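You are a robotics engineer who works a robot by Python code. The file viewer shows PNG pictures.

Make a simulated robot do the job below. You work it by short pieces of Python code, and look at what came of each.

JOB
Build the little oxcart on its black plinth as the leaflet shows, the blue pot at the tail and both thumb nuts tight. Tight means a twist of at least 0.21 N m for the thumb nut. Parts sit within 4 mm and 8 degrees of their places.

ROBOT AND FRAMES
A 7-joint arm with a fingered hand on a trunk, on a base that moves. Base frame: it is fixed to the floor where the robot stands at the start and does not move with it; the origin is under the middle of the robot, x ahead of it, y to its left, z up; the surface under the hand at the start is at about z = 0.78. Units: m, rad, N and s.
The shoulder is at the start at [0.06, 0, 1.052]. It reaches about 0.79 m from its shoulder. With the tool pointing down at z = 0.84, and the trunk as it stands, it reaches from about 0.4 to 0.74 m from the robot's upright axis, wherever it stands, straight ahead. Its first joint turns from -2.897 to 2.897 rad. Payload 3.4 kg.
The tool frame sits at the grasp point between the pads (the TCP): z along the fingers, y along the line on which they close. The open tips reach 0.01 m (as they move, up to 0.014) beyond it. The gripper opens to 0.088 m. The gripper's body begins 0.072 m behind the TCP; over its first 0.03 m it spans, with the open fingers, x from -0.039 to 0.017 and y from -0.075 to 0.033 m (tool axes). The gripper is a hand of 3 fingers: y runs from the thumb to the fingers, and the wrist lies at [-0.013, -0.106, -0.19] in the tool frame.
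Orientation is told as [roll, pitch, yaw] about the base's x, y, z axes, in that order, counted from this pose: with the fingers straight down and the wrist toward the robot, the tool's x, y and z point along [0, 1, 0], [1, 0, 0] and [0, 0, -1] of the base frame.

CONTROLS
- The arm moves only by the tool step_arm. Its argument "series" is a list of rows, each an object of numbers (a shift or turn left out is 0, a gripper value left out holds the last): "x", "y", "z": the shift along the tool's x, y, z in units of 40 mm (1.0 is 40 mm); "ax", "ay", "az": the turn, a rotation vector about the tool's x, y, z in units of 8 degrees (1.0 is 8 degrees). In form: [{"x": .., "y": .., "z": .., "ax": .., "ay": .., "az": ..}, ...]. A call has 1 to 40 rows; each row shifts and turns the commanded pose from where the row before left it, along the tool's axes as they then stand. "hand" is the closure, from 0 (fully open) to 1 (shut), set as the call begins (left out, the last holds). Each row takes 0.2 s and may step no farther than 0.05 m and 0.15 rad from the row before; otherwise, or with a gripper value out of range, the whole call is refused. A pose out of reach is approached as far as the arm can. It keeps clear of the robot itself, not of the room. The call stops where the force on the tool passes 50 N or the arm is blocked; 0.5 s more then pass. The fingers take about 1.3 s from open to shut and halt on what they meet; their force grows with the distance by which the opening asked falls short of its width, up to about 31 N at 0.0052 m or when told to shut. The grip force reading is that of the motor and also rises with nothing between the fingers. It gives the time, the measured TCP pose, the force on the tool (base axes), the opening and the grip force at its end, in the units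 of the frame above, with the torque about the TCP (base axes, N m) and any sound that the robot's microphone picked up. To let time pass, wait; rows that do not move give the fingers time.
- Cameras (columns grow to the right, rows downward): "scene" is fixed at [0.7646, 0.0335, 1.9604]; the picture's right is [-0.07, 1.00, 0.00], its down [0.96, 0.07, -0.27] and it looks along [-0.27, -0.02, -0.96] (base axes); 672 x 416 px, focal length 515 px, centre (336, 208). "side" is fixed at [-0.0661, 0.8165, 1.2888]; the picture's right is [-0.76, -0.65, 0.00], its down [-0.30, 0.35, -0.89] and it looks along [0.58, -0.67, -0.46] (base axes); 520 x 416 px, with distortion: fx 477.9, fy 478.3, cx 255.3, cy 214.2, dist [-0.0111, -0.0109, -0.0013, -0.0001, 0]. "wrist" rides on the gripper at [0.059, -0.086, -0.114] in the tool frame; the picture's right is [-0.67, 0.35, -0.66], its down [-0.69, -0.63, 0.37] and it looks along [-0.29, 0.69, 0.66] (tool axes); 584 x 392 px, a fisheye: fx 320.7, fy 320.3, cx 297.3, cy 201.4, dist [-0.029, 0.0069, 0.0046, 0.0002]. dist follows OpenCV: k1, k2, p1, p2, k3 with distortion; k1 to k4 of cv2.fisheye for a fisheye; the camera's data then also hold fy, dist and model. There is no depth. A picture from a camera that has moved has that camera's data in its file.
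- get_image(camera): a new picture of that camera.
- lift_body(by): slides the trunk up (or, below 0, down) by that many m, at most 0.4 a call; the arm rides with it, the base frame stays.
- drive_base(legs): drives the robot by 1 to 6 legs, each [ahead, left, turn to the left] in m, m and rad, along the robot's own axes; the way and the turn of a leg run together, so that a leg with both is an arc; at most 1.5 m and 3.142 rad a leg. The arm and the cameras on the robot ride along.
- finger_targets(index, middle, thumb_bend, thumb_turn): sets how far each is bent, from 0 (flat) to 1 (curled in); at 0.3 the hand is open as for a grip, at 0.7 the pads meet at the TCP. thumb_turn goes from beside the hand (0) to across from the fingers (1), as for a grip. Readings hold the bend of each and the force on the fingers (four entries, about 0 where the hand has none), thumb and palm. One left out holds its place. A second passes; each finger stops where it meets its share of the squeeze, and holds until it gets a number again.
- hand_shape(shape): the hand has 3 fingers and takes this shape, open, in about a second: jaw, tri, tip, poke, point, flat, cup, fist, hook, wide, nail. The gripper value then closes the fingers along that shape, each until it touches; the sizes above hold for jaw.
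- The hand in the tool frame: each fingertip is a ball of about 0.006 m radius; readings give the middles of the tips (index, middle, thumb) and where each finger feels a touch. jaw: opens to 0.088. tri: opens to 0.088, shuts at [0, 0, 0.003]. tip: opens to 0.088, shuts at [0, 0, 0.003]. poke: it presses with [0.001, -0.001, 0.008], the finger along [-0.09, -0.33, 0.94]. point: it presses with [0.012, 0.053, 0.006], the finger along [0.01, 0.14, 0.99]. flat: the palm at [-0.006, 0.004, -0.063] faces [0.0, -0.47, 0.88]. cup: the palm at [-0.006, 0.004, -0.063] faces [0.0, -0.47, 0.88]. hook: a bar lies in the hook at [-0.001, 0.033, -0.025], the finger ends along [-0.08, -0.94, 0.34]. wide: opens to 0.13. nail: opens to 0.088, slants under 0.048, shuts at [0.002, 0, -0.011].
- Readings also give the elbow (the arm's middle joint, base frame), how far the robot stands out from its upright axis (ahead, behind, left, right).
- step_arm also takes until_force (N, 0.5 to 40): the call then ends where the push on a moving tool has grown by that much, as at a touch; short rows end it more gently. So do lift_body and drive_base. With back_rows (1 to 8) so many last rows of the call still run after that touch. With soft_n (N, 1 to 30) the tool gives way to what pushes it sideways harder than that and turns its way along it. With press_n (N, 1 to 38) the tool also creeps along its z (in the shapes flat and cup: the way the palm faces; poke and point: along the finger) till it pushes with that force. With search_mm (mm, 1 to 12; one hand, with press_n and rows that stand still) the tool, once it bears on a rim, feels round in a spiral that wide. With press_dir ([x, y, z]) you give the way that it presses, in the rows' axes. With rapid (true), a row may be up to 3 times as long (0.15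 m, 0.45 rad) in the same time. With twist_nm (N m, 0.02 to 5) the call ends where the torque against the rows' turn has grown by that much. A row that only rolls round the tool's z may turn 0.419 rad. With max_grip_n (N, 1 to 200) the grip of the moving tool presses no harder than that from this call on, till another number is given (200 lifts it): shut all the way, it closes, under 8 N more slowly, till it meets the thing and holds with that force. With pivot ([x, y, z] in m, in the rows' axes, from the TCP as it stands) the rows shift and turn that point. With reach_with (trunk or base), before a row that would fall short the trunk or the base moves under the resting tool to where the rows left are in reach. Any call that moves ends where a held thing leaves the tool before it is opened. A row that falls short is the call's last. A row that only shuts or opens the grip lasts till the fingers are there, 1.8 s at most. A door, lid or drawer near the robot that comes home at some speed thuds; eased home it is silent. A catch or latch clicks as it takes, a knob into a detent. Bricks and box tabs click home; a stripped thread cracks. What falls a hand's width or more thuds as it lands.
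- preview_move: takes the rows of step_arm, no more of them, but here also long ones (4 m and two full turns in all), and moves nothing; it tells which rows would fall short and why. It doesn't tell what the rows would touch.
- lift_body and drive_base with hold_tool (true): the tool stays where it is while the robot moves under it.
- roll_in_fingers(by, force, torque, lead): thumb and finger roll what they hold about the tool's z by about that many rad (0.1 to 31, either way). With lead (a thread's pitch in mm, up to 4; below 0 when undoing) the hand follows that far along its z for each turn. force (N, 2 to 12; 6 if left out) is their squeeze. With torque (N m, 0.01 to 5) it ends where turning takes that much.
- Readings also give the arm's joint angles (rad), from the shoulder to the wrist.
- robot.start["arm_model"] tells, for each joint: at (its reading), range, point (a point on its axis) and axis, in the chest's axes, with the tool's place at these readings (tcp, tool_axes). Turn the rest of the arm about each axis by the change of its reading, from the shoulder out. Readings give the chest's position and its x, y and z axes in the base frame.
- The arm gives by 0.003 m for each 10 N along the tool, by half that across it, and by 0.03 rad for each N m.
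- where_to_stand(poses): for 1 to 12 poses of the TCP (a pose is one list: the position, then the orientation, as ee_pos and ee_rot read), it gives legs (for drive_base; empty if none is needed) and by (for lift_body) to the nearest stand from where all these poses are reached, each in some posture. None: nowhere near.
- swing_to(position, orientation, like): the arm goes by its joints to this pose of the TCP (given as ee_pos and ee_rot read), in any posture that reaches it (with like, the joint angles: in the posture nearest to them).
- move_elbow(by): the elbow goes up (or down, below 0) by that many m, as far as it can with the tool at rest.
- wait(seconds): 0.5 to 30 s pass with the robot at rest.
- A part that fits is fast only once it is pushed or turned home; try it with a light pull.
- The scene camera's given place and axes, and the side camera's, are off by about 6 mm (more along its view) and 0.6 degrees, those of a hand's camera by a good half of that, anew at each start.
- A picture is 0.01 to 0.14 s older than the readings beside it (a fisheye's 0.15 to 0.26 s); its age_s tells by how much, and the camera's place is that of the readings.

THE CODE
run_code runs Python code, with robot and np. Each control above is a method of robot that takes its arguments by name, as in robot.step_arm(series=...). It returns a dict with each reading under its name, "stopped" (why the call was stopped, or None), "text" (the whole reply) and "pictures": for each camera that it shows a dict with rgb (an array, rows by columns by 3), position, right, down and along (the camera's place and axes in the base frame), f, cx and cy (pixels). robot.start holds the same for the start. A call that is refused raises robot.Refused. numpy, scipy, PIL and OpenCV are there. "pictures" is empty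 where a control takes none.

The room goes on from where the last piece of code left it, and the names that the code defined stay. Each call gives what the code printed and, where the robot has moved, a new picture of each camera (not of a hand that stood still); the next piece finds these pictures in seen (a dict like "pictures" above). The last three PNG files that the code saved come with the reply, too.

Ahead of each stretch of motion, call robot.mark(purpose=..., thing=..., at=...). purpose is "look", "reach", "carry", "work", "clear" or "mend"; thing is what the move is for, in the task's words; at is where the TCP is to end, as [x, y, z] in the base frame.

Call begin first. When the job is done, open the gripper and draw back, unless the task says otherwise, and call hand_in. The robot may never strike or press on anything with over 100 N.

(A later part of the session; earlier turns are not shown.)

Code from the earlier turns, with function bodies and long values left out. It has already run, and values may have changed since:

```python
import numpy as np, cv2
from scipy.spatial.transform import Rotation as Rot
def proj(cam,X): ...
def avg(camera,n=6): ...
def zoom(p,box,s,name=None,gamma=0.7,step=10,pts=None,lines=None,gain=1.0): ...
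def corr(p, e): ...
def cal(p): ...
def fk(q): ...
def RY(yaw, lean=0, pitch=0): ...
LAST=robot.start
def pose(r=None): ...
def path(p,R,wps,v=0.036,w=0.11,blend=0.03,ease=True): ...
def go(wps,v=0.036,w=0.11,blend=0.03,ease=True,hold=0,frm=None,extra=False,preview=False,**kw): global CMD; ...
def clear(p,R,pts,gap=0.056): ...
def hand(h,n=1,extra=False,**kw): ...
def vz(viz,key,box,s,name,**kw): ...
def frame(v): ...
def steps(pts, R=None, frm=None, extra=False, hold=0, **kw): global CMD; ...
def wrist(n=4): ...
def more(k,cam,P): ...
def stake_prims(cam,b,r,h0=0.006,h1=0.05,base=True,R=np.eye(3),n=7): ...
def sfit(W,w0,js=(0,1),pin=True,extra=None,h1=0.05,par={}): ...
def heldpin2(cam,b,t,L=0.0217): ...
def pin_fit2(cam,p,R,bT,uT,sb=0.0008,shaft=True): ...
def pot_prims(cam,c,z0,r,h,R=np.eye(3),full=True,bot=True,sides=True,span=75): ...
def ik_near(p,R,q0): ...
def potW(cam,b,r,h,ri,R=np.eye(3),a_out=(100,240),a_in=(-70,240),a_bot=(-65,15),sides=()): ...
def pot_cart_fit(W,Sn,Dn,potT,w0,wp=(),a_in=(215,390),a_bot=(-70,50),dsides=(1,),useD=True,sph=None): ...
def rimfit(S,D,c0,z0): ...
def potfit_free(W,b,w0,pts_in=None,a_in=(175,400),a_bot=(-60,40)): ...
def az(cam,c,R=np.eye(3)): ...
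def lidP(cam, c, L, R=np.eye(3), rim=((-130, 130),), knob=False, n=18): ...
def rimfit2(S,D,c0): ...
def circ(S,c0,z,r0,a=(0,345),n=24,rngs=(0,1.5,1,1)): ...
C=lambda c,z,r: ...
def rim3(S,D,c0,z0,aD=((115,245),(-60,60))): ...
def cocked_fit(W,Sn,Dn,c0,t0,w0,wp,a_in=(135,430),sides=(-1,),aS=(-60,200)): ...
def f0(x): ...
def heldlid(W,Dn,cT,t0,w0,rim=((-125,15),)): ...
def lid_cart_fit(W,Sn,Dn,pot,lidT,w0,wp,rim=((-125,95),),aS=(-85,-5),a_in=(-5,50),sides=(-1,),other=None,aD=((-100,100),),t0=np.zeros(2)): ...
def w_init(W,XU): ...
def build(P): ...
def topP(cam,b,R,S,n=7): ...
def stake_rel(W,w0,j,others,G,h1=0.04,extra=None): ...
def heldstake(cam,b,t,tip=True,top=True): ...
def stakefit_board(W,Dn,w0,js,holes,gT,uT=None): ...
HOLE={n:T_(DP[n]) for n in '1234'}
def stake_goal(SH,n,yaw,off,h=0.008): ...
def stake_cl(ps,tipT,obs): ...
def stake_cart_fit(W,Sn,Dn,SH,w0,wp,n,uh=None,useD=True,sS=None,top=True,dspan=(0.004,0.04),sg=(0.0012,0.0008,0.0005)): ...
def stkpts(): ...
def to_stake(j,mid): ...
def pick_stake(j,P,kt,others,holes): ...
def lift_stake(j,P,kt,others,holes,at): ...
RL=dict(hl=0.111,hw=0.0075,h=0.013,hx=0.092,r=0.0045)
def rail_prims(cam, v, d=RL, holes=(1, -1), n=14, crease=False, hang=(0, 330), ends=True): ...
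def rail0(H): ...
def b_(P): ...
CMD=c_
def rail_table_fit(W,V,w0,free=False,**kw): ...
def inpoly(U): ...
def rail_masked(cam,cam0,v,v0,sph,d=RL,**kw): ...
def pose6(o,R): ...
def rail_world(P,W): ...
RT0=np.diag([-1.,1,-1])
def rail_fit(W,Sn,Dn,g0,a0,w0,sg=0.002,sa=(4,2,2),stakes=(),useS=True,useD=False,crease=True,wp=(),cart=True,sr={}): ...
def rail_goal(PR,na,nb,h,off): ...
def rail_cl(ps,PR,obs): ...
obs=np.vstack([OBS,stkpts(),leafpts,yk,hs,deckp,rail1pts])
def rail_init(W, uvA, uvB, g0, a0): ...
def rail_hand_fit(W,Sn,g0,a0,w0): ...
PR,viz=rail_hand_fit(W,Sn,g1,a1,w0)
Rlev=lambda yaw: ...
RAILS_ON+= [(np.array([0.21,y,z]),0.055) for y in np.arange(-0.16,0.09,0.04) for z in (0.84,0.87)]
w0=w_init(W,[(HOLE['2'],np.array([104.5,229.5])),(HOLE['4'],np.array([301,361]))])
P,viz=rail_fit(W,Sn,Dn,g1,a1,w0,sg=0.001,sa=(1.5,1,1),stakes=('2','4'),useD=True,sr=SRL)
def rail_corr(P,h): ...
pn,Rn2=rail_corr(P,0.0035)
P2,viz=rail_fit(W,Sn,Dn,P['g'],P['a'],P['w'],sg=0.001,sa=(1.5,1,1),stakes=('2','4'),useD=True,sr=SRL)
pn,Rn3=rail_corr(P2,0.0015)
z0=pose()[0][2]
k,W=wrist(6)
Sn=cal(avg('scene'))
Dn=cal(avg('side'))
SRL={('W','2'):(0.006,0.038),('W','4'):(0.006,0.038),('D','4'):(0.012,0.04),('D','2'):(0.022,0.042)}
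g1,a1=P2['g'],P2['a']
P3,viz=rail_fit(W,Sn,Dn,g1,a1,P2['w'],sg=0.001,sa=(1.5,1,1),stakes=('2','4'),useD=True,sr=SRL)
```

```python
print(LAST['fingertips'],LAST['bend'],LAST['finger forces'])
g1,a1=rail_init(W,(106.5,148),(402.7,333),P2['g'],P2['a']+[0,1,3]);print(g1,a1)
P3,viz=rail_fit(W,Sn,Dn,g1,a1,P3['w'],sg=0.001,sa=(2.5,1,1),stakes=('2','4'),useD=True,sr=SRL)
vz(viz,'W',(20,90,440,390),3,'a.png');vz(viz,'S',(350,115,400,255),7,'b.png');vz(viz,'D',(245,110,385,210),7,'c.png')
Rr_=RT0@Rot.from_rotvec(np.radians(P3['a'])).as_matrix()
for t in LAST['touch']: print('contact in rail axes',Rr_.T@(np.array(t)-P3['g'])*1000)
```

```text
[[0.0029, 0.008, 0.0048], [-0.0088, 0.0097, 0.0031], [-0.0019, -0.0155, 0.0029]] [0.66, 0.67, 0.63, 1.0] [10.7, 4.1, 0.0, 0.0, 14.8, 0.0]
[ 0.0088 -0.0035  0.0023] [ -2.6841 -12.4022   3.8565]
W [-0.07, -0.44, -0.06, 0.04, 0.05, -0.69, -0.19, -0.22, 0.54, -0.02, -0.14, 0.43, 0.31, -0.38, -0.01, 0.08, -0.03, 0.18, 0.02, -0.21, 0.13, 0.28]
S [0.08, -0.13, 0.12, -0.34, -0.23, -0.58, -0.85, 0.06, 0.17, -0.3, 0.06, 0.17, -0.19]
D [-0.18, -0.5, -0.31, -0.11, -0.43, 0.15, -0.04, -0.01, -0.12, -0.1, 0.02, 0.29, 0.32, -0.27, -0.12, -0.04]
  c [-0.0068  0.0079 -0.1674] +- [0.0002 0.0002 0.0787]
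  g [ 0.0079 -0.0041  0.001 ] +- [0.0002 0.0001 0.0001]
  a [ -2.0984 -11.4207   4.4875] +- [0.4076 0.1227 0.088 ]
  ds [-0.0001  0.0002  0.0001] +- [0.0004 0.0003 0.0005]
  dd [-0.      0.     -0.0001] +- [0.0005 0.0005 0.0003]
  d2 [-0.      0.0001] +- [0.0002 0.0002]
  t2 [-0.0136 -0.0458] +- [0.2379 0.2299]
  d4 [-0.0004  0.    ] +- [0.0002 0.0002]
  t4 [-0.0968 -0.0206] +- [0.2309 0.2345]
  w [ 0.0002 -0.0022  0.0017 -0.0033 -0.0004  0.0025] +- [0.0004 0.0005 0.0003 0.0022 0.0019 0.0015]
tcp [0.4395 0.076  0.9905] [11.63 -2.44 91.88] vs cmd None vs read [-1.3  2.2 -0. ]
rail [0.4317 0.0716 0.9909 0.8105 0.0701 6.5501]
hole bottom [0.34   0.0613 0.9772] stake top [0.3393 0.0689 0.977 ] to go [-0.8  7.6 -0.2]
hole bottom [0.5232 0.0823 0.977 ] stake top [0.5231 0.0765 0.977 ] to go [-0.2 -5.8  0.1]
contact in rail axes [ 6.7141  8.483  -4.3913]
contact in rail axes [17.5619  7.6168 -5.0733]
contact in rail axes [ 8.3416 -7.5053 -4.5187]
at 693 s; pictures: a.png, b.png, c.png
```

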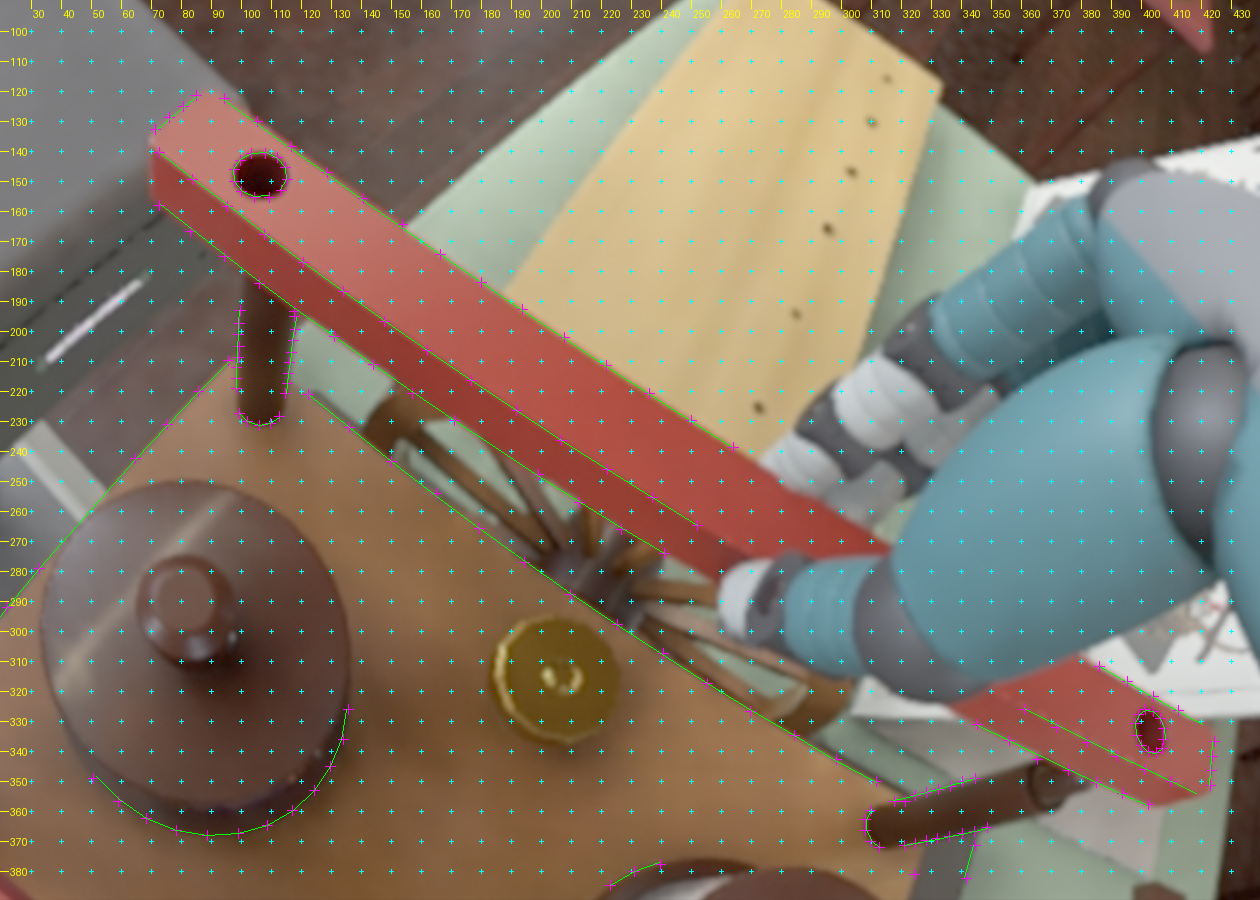

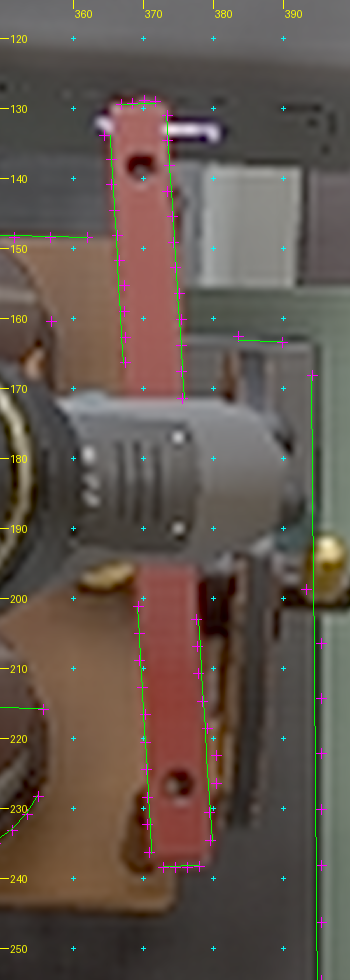

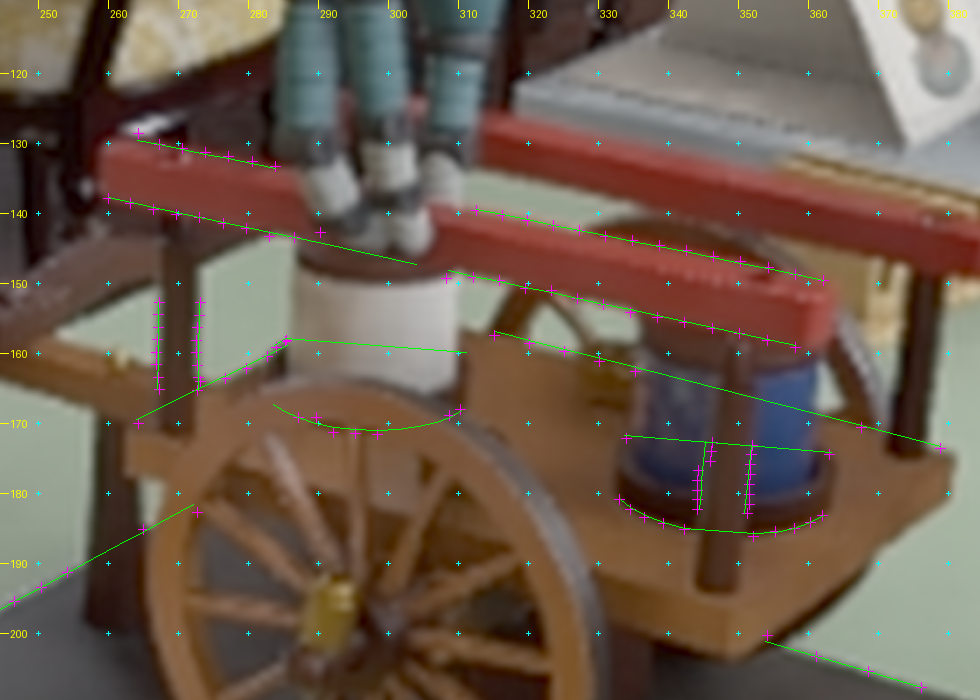

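```python
robot.mark(purpose='mend',thing='second red rail',at=[0.44,0.075,0.976])
CMD=pose();p0,R0_=CMD
pn,Rn3=rail_corr(P3,0.0025);print(pn-CMD[0],np.degrees(Rot.from_matrix(Rn3@CMD[1].T).as_rotvec()))
go([(p0+[0,0,0.003],R0_),(pn,Rn3)],v=0.003,w=0.02,blend=0.001,ease=False,hold=3)
k,W=wrist(6);print(k,LAST['fingertips'],LAST.get('touch'),LAST['finger forces']);Sn=cal(avg('scene'));Dn=cal(avg('side'))
zoom(W,(20,90,440,390),3,'a.png')
def holes_uv(W,g,a):
    F,_=frame(rail_world(dict(w=np.zeros(6),g=g,a=a),W));return proj(corr(W,np.zeros(6)),np.array([F(-RL['hx'],0,0),F(RL['hx'],0,0)]))
print(holes_uv(W,P3['g'],P3['a']))
```

```text
[-0.0002  0.0005  0.0024] [-0.8027 -0.1329 -4.1841]
t 694.7 stop None pos [0.4415, 0.0742, 0.9927] rpy [11.86 -1.78 87.89] F [-0.6, -0.9, -0.5] T [0.0, 0.01, 0.01] gap 0.0065 grip 13.5 q [-1.91 -1.11 -1.38  2.03 -0.46  1.15 -0.78]
  rows 8 err mm [ 0.9 -0.1 -0.2] deg [-0.04  0.36  0.07]
W153 [[0.0029, 0.008, 0.0048], [-0.0088, 0.0097, 0.0031], [-0.0009, -0.0149, 0.0017]] [[0.003, 0.0047, 0.0038], [-0.0094, 0.0053, 0.0033], [-0.0004, -0.0115, 0.0035]] [12.1, 3.3, 0.0, 0.1, 15.3, 0.0]
[[106.3533 147.7704]
 [403.3111 333.6046]]
at 695 s; pictures: scene, wrist, side, a.png
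```

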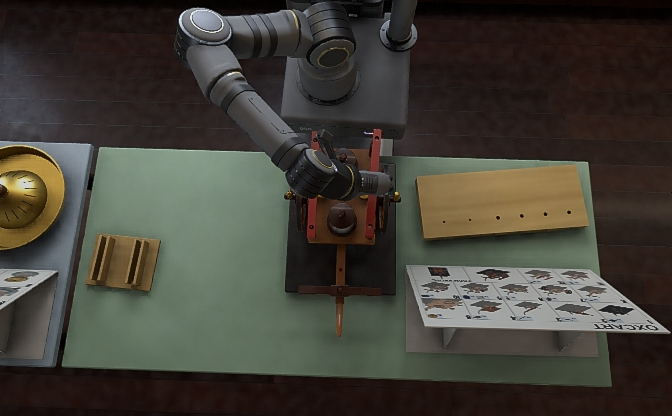

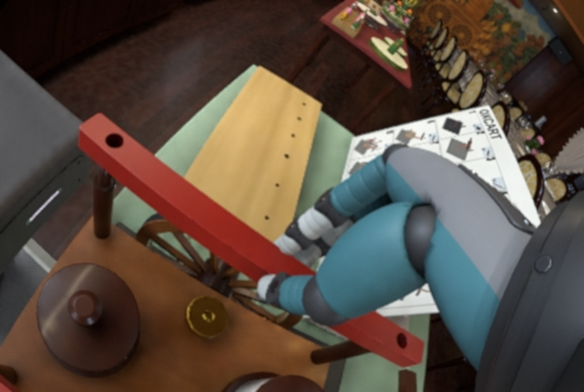

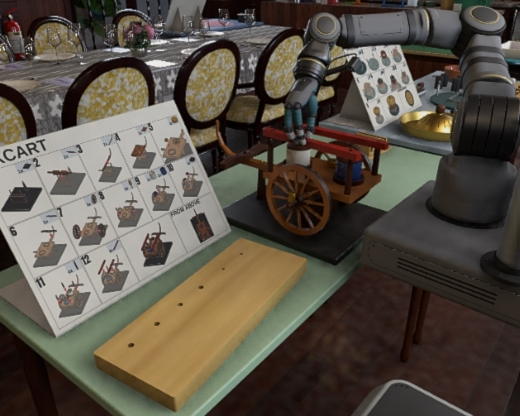

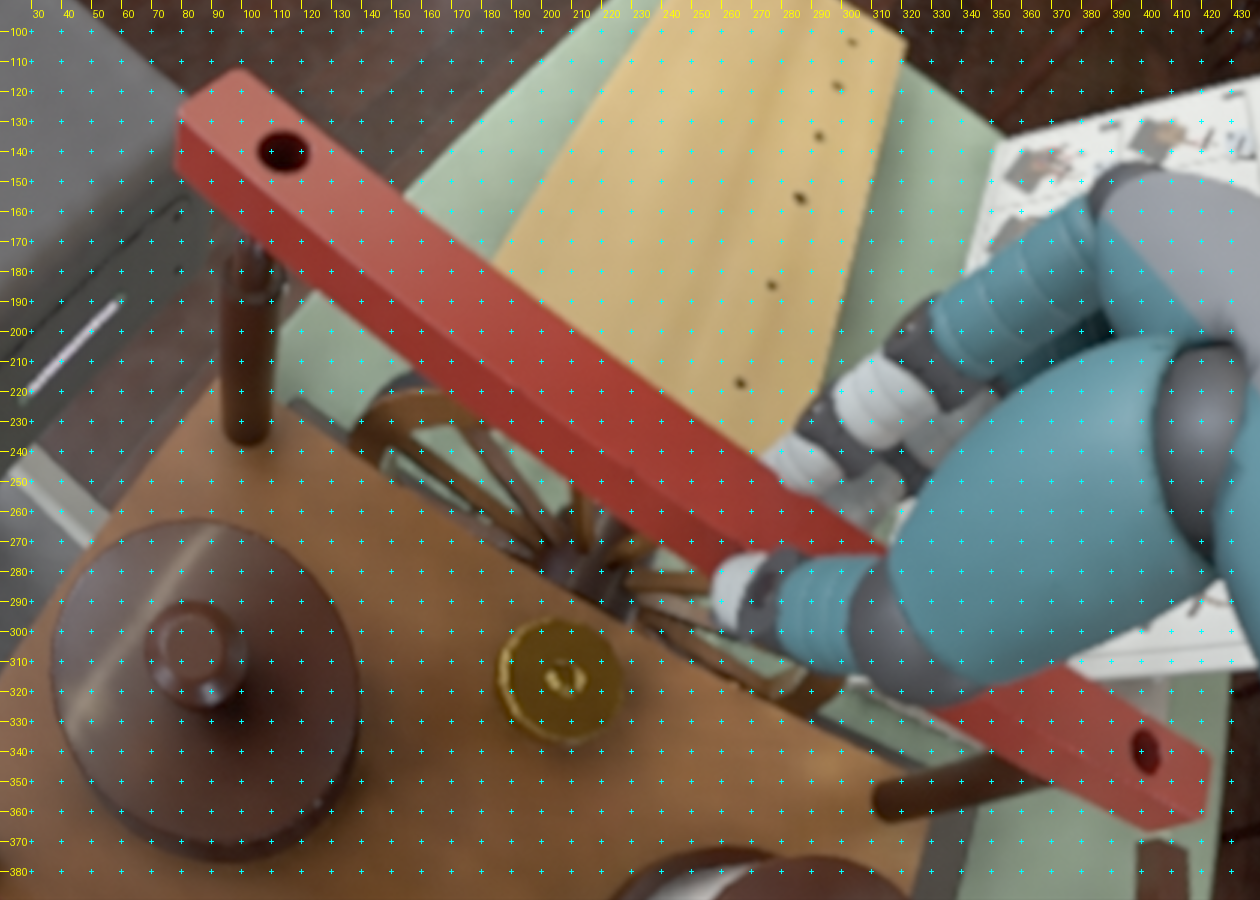

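```python
def holepx(pic,guess):
    im=pic['rgb'].astype(float)[...,0];out=[]
    for u,v in guess:
        u,v=int(u),int(v);s=im[v-14:v+15,u-14:u+15];m=np.clip(95-s,0,None)**2;yy,xx=np.mgrid[-14:15,-14:15];m=m*(np.hypot(xx,yy)<12)
        out.append((round(u+(m*xx).sum()/m.sum(),1),round(v+(m*yy).sum()/m.sum(),1)))
    return out
def grab():
    r=robot.get_image(camera='wrist');return r['pictures']['wrist'],r.get('time_s')
for i in range(4):
    pic,t=grab();print(t,[(float(a),float(b)) for a,b in holepx(pic,[(113,141),(401,339)])])
    r=robot.wait(seconds=0.5);print('  ',r['time_s'],r['fingertips'],r.get('touch'),r['finger forces'],r['finger_gap'],r['grip_force'])
pic,t=grab();print(t,holepx(pic,[(113,141),(401,339)]))
```

```text
None [(113.8, 140.7), (401.0, 340.2)]
   695.2 [[0.0029, 0.008, 0.0048], [-0.0088, 0.0097, 0.0031], [-0.0009, -0.0149, 0.0017]] [[0.0028, 0.005, 0.0031], [-0.009, 0.0048, 0.0042], [-0.0008, -0.0111, 0.0027]] [12.1, 3.2, 0.0, 0.0, 15.5, 0.0] 0.0065 13.8
None [(113.8, 140.6), (401.0, 340.4)]
   695.7 [[0.0029, 0.008, 0.0048], [-0.0088, 0.0097, 0.0031], [-0.0009, -0.0149, 0.0017]] [[0.0026, 0.0055, 0.0039], [-0.0088, 0.0049, 0.0031], [-0.0014, -0.0107, 0.0037]] [12.1, 3.3, 0.0, 0.0, 15.4, 0.0] 0.0065 14.1
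None [(113.8, 140.6), (401.0, 340.4)]
   696.2 [[0.0029, 0.008, 0.0048], [-0.0088, 0.0097, 0.0031], [-0.0018, -0.0157, 0.0029]] [[0.0018, 0.005, 0.0039], [-0.0089, 0.0045, 0.0029], [-0.0024, -0.0116, 0.0024]] [10.8, 3.8, 0.1, 0.1, 14.4, 0.0] 0.0061 14.0
None [(111.2, 143.7), (401.7, 337.5)]
   696.7 [[0.0029, 0.008, 0.0048], [-0.0088, 0.0097, 0.0031], [-0.0018, -0.0157, 0.0029]] [[0.0016, 0.005, 0.0044], [-0.0094, 0.0048, 0.0027], [-0.002, -0.0108, 0.003]] [10.8, 3.7, 0.1, 0.1, 14.6, 0.0] 0.0061 13.9
None [(np.float64(110.3), np.float64(144.7)), (np.float64(402.0), np.float64(336.4))]
at 697 s; pictures: scene, wrist, side
```

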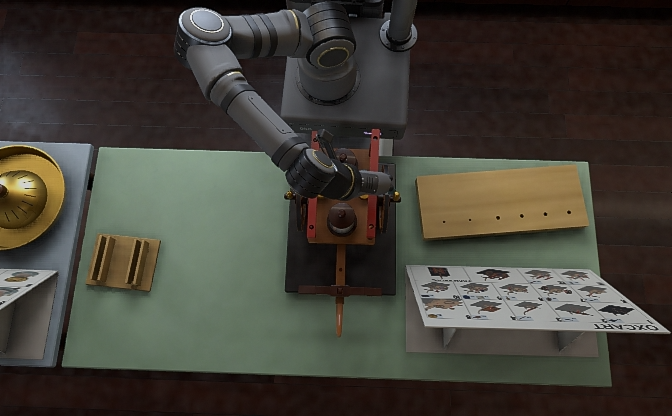

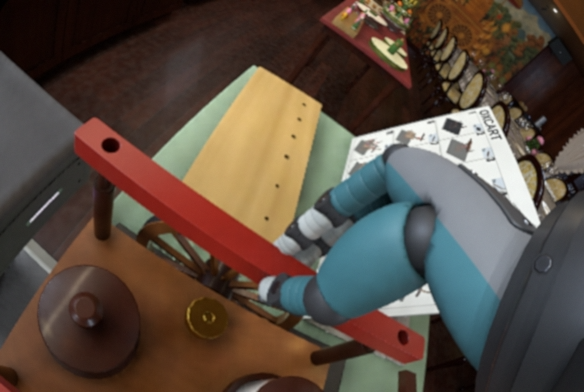

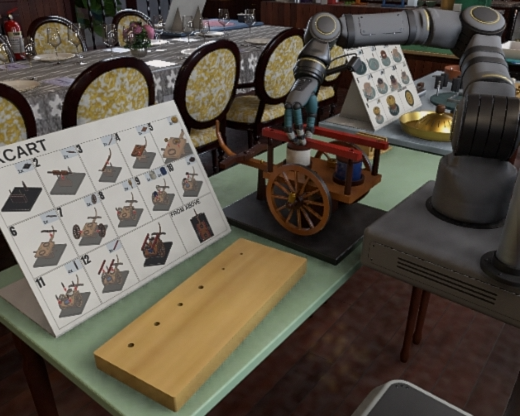

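```python
for i in range(8):
    r=robot.wait(seconds=0.5);pic,t=grab()
    print(r['time_s'],[(float(a),float(b)) for a,b in holepx(pic,[(111,143),(401,338)])],r['fingertips'][2],r['bend'],r['finger forces'],r['finger_gap'],r['grip_force'])
```

```text
697.2 [(109.8, 145.3), (402.0, 336.4)] [-0.0018, -0.0157, 0.0029] [0.66, 0.67, 0.63, 1.0] [10.8, 3.7, 0.1, 0.0, 14.6, 0.0] 0.0061 14.1
697.7 [(109.7, 145.3), (401.9, 336.3)] [-0.0018, -0.0157, 0.0029] [0.66, 0.67, 0.63, 1.0] [10.8, 3.7, 0.0, 0.0, 14.4, 0.0] 0.0061 14.0
698.2 [(110.2, 144.9), (401.6, 336.3)] [-0.0008, -0.0155, 0.0031] [0.66, 0.67, 0.63, 1.0] [11.0, 3.3, 0.0, 0.0, 14.4, 0.0] 0.0061 14.2
698.7 [(111.7, 143.3), (401.4, 338.2)] [-0.0008, -0.0155, 0.0031] [0.66, 0.67, 0.63, 1.0] [11.1, 3.3, 0.0, 0.0, 14.4, 0.1] 0.0061 13.8
699.2 [(111.7, 143.3), (401.5, 338.2)] [-0.0008, -0.0155, 0.0031] [0.66, 0.67, 0.63, 1.0] [11.1, 3.3, 0.0, 0.0, 14.3, 0.0] 0.0061 13.8
699.8 [(111.7, 143.2), (401.6, 338.3)] [-0.0008, -0.0155, 0.0031] [0.66, 0.67, 0.63, 1.0] [11.1, 3.3, 0.0, 0.0, 14.4, 0.0] 0.0061 14.1
700.3 [(111.7, 143.2), (401.5, 338.3)] [-0.0008, -0.0155, 0.0031] [0.66, 0.67, 0.63, 1.0] [11.1, 3.2, 0.1, 0.0, 14.4, 0.0] 0.0061 14.1
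700.8 [(111.7, 143.2), (401.5, 338.2)] [-0.0008, -0.0155, 0.0031] [0.66, 0.67, 0.63, 1.0] [11.2, 3.3, 0.0, 0.0, 14.4, 0.1] 0.0061 14.0
at 701 s; pictures: scene, wrist, side
```

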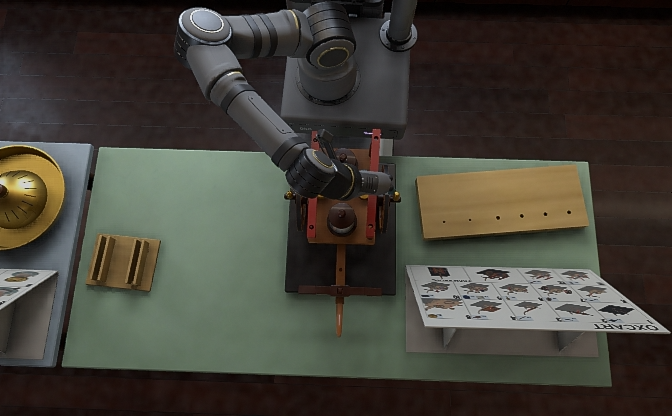

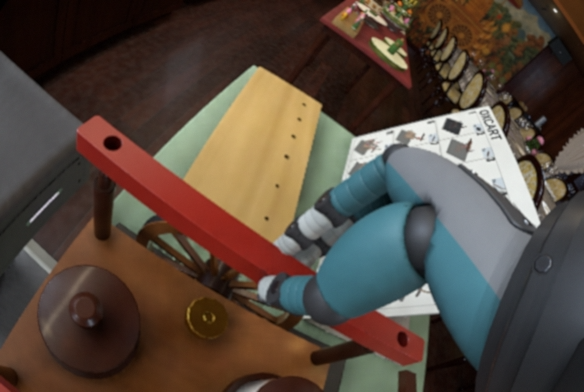

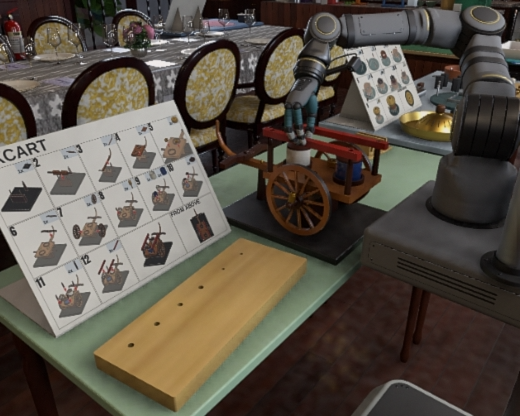

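```python
def rail_now(Pp,show_=True):
    global W,Sn,Dn
    k,W=wrist(4);Sn=cal(avg('scene'));Dn=cal(avg('side'))
    hp=np.array(holepx(W,[(111,143),(401,338)]))+[0.3,0.2];print(k,hp.ravel())
    g1,a1=rail_init(W,hp[0],hp[1],Pp['g'],Pp['a'])
    P,viz=rail_fit(W,Sn,Dn,g1,a1,Pp['w'],sg=0.001,sa=(2.0,1,1),stakes=('2','4'),useD=True,sr=SRL)
    if show_: vz(viz,'W',(20,90,440,390),3,'a.png');vz(viz,'S',(350,115,400,255),7,'b.png')
    P['err']=np.array([b-a for a,b in zip(P['hb'],P['tops'])]);return P
P4=rail_now(P3)
```

```text
W154 [112.  143.4 401.8 338.4]
W [-0.32, -0.31, 0.01, 0.31, 0.1, 0.35, -0.89, -0.21, -0.33, 0.45, -0.01, -0.08, 0.33, 0.38, -0.21, 0.1, -0.04, 0.03, 0.04, 0.02, -0.25, 0.1, 0.42]
S [0.01, -0.11, 0.03, -0.35, 0.67, -0.57, -0.86, 0.01, -0.21, 0.07, 0.1, -0.08, -0.19]
D [0.24, -0.39, -0.36, 0.59, -0.38, 0.04, -0.05, -0.0, -0.21, 0.07, -0.11, 0.33, 0.34, -0.18, -0.15, -0.16]
  c [-0.0066  0.008  -0.1742] +- [0.0002 0.0002 0.0779]
  g [ 0.0082 -0.0038  0.0011] +- [0.0002 0.0001 0.0001]
  a [ -2.0928 -11.5558   1.9239] +- [0.4003 0.1236 0.0909]
  ds [-0.0002  0.0003  0.0001] +- [0.0004 0.0003 0.0005]
  dd [ 0.      0.     -0.0001] +- [0.0005 0.0005 0.0003]
  d2 [-0.      0.0001] +- [0.0002 0.0002]
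  t2 [-0.0481  0.0187] +- [0.2384 0.2285]
  d4 [-0.0003  0.    ] +- [0.0002 0.0002]
  t4 [-0.0877  0.0519] +- [0.2302 0.236 ]
  w [-0.0009 -0.004   0.0001 -0.0029  0.0035  0.0013] +- [0.0004 0.0004 0.0003 0.0018 0.0018 0.0015]
tcp [0.4393 0.0761 0.9929] [11.72 -1.64 87.68] vs cmd [-1.3  1.7  0. ] vs read [-2.2  1.9  0.2]
rail [ 0.4309  0.0726  0.9934 -0.2369  0.138  -0.1992]
hole bottom [0.3387 0.0729 0.9798] stake top [0.3395 0.069  0.977 ] to go [ 0.8 -3.9 -2.8]
hole bottom [0.5231 0.0722 0.9794] stake top [0.5234 0.0765 0.977 ] to go [ 0.3  4.3 -2.3]
at 701 s; pictures: a.png, b.png
```

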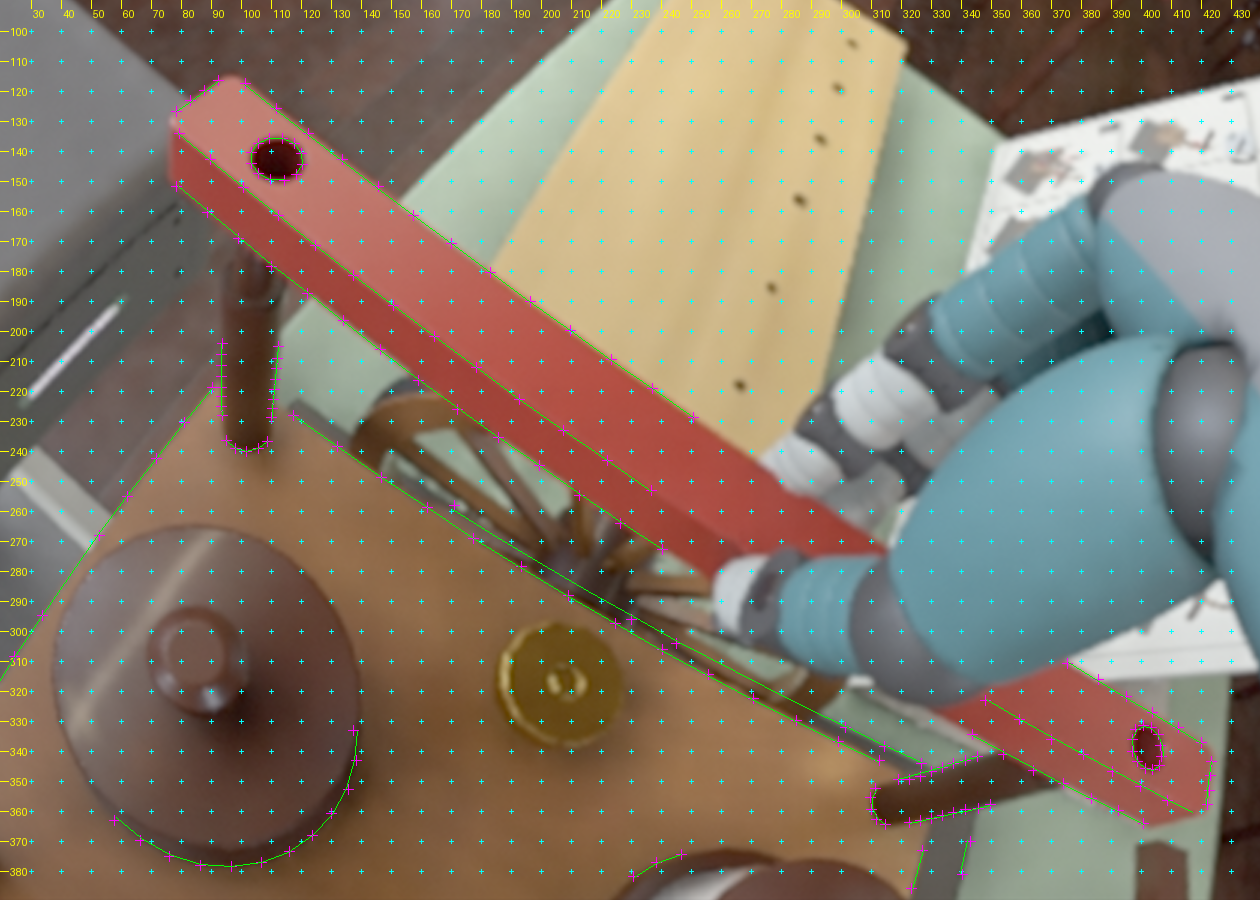

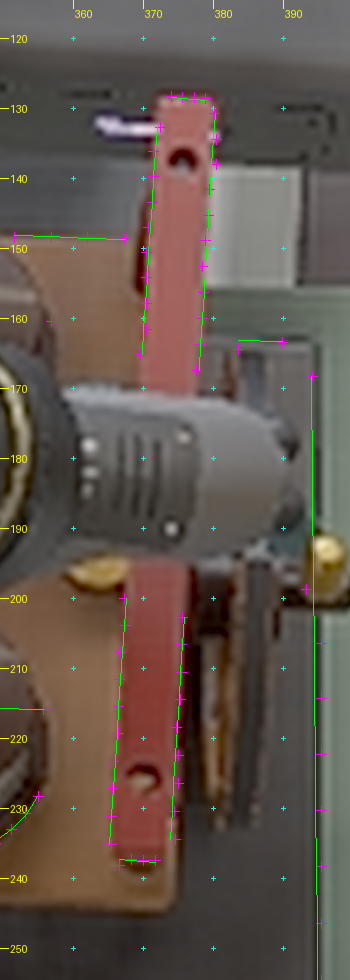

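```python
pn,Rn3=rail_corr(P4,0.0018);print(pn-CMD[0],np.degrees(Rot.from_matrix(Rn3@CMD[1].T).as_rotvec()))
go([(pn,Rn3)],v=0.004,w=0.03,ease=False,hold=2)
P5=rail_now(P4);e=np.linalg.norm(P5['err'][:,:2],axis=1).max();print('err',e)
if e<0.0016:
    robot.mark(purpose='carry',thing='second red rail',at=[0.44,0.075,0.976])
    pn,Rn3=rail_corr(P5,0.0);z0=pose()[0][2]
    steps([pn+[0,0,-z] for z in (0,0.003,0.006,0.009,0.0115,0.0133,0.0148)],R=Rn3,hold=2,until_force=3.0)
    print('travel',(z0-pose()[0][2])*1000,LAST.get('touch'))
    k,W=wrist(6);Sn=cal(avg('scene'));Dn=cal(avg('side'))
    zoom(W,(20,90,440,390),3,'a.png');zoom(Sn,(350,115,400,255),7,'b.png');zoom(Dn,(245,110,385,210),7,'c.png',gamma=0.7)
```

```text
[ 0.0004  0.0005 -0.0007] [ 0.2395 -0.1335  2.5511]
t 701.6 stop None pos [0.44, 0.0745, 0.9931] rpy [11.75 -2.29 90.36] F [0.4, 0.6, -0.2] T [0.01, -0.01, 0.0] gap 0.0061 grip 13.9 q [-1.94 -1.12 -1.4   2.01 -0.46  1.18 -0.82]
  rows 4 err mm [-1.  -0.4  0.9] deg [ 0.21  0.38 -0.02]
W155 [112.  143.5 401.8 338.8]
W [-0.23, -0.57, 0.07, 0.14, 0.05, 0.24, -1.08, -0.22, -0.34, 0.33, -0.02, -0.09, 0.37, 0.32, -0.29, 0.03, -0.0, -0.07, 0.03, 0.03, -0.19, 0.1, 0.43]
S [0.04, -0.12, 0.07, -0.39, -0.21, -0.51, -0.91, 0.02, -0.01, -0.04, -0.02, -0.92, 0.03]
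D [0.25, -0.38, -0.35, 0.61, -0.38, 0.03, -0.03, -0.02, -0.09, -0.11, 0.01, 0.15, 0.25, -0.41, -0.17, -0.16]
  c [-0.0067  0.0081 -0.1481] +- [0.0002 0.0002 0.078 ]
  g [ 0.0083 -0.0037  0.0012] +- [0.0002 0.0001 0.0001]
  a [ -2.2335 -11.6858   1.8356] +- [0.3994 0.1243 0.0914]
  ds [-0.0006  0.0004  0.0001] +- [0.0004 0.0003 0.0005]
  dd [-0.      0.0001 -0.0002] +- [0.0005 0.0005 0.0003]
  d2 [-0.0001 -0.0001] +- [0.0002 0.0002]
  t2 [-0.0301  0.0224] +- [0.2377 0.2289]
  d4 [-0.0003  0.0001] +- [0.0002 0.0002]
  t4 [-0.0942  0.0521] +- [0.2307 0.2353]
  w [-0.0013 -0.003   0.0007 -0.0041  0.0053  0.0023] +- [0.0004 0.0004 0.0003 0.0018 0.0018 0.0015]
tcp [0.4394 0.0763 0.9924] [11.68 -2.2  90.1 ] vs cmd [-1.6  1.5  0.2] vs read [-0.6  1.8 -0.7]
rail [ 0.431   0.0726  0.9927  0.1645 -0.0488  2.1537]
hole bottom [0.3389 0.0692 0.9788] stake top [0.3394 0.0689 0.977 ] to go [ 0.5 -0.3 -1.8]
hole bottom [0.5231 0.0761 0.979 ] stake top [0.5233 0.0767 0.977 ] to go [ 0.1  0.6 -2. ]
err 0.0006449731786467633
t 703.9 stop stopped in row 9: the force on the tool changed by as much as was asked; the commanded pose now lies on the row's line, as far along as the tool got pos [0.4406, 0.0765, 0.9766] rpy [11.8  -1.89 90.87] F [0.4, 0.1, 1.6] T [0.02, 0.0, 0.0] gap 0.0062 grip 14.6 q [-1.95 -1.13 -1.43  2.03 -0.48  1.15 -0.84]
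  err mm [-0.7  1.4  1.1] ff [11.3, 3.6, 0.0, 0.1, 14.7, 0.0] meanF [-0.09, 0.49, 3.68]
travel 16.499999999999957 [[0.0025, 0.0049, 0.0037], [-0.0086, 0.0051, 0.0034], [-0.0013, -0.0106, 0.0024]]
at 704 s; pictures: scene, wrist, side, a.png, b.png, c.png
```

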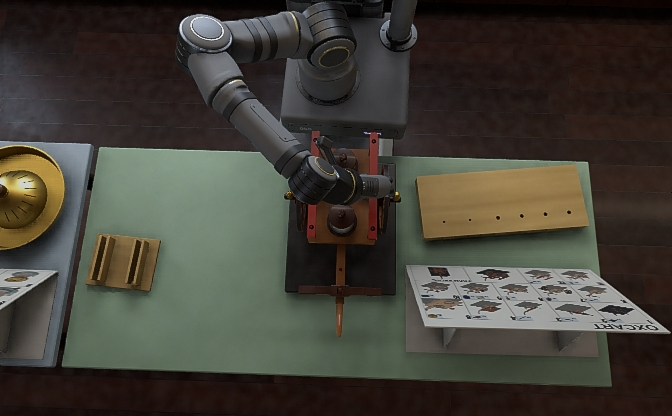

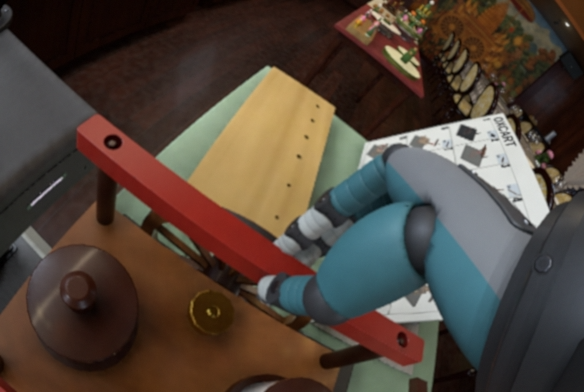

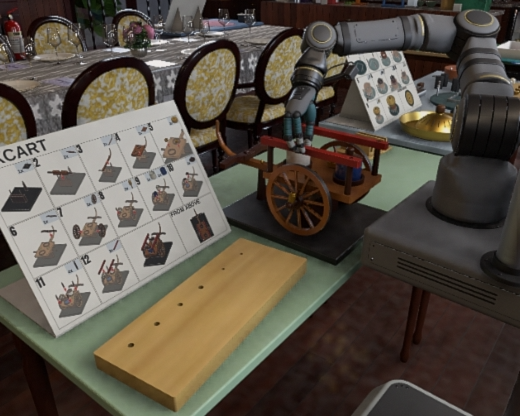

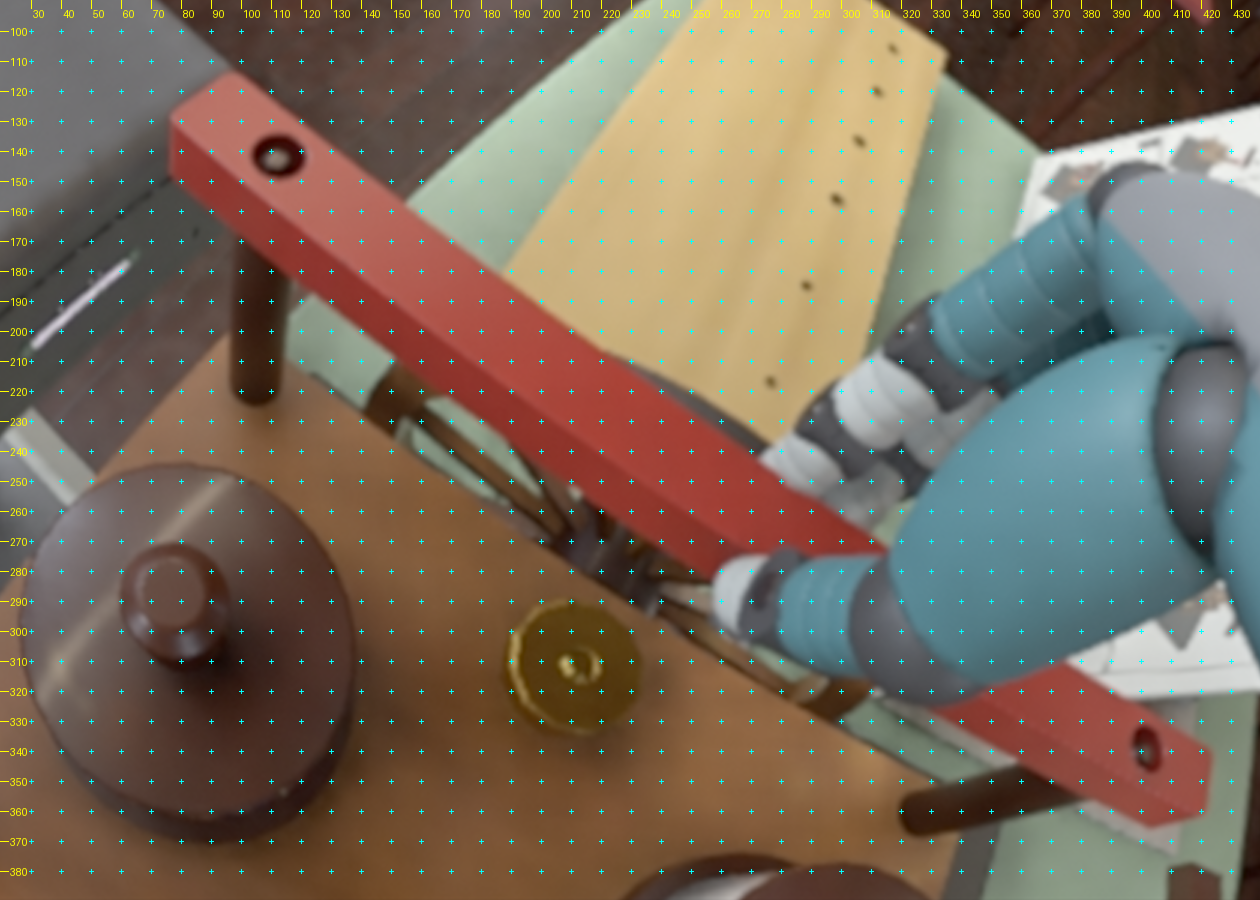

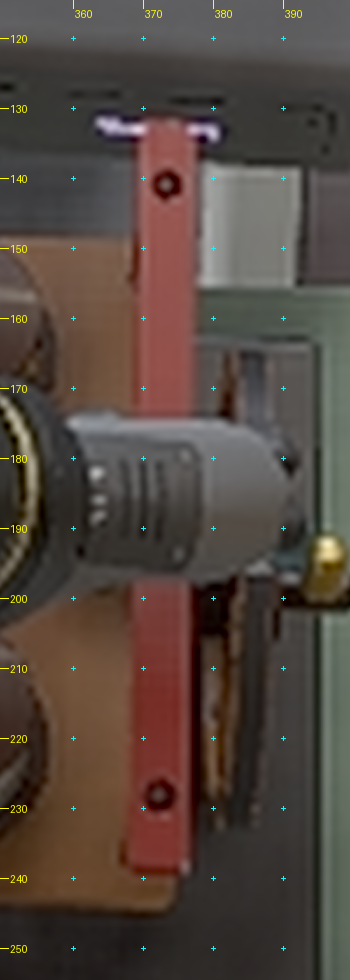

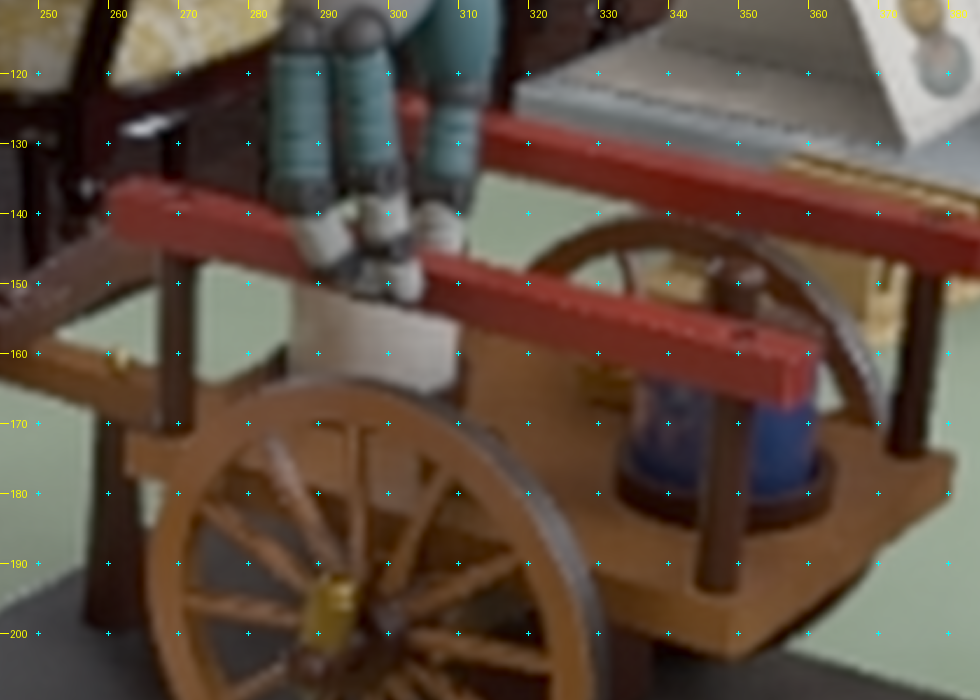

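```python
p,R=pose();pe=np.array([0.44,-0.22,1.10])
robot.mark(purpose='clear',thing='second red rail',at=[float(v) for v in pe])
hand(0.62,n=2);print(LAST.get('touch'),LAST['finger forces'])
assert max(LAST['finger forces'])<0.5
p,R=pose()
wps=[(p+[0,0,0.06],R),(np.array([0.44,-0.02,1.09]),RY(85,-6)),(pe,RY(75))]
ps=path(p,R,wps,0.036,0.11,0.02,True)
F,_=frame(pose6((HOLE['2']+HOLE['4'])/2+[0,0,0.0735],Rot.from_euler('z',2.33,degrees=True).as_matrix()))
rail2pts=np.array([F(x,y,z) for x in np.arange(-0.112,0.113,0.008) for y in (-0.008,0.008) for z in (0,-0.014)])
obs2=np.vstack([obs,rail2pts]);cl=[float(clear(a,b,obs2,0.032)[0]) for a,b in ps];print(cl)
assert min(cl)>4
go(wps,frm=(p,R),blend=0.02,hold=2,hand=0.3)
k,W=wrist(6);Sn=cal(avg('scene'));Dn=cal(avg('side'));print(LAST['elbow'])
zoom(Sn,(270,115,415,345),5,'a.png',step=50);zoom(Dn,(205,105,400,270),6,'b.png',gamma=0.75,step=50);zoom(W,(0,0,584,392),2,'c.png',step=100)
```

```text
t 705.5 stop None pos [0.4406, 0.0766, 0.9762] rpy [11.8  -1.89 90.87] F [-0.2, 0.7, -0.4] T [0.02, 0.03, -0.02] gap 0.0331 grip 0.0 q [-1.95 -1.13 -1.43  2.03 -0.48  1.15 -0.84]
None [0.0, 0.0, 0.0, 0.1, 0.0, 0.0]
[7.0, 31.8, 59.0, 77.5, 93.7, 103.0, 105.1, 111.5, 126.2, 147.7, 168.2, 179.2]
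t 708.3 stop None pos [0.4394, -0.2214, 1.0998] rpy [ 0.23 -0.11 74.83] F [0.0, 0.0, -1.2] T [0.03, 0.01, -0.02] gap 0.0625 grip 0.1 q [-1.42 -1.16 -1.2   1.51 -0.51  1.74 -1.19]
  rows 14 err mm [-0.6 -1.4 -0.2] deg [ 0.17  0.19 -0.17]
[0.143, -0.2814, 1.164]
at 708 s; pictures: scene, wrist, side, a.png, b.png, c.png
```

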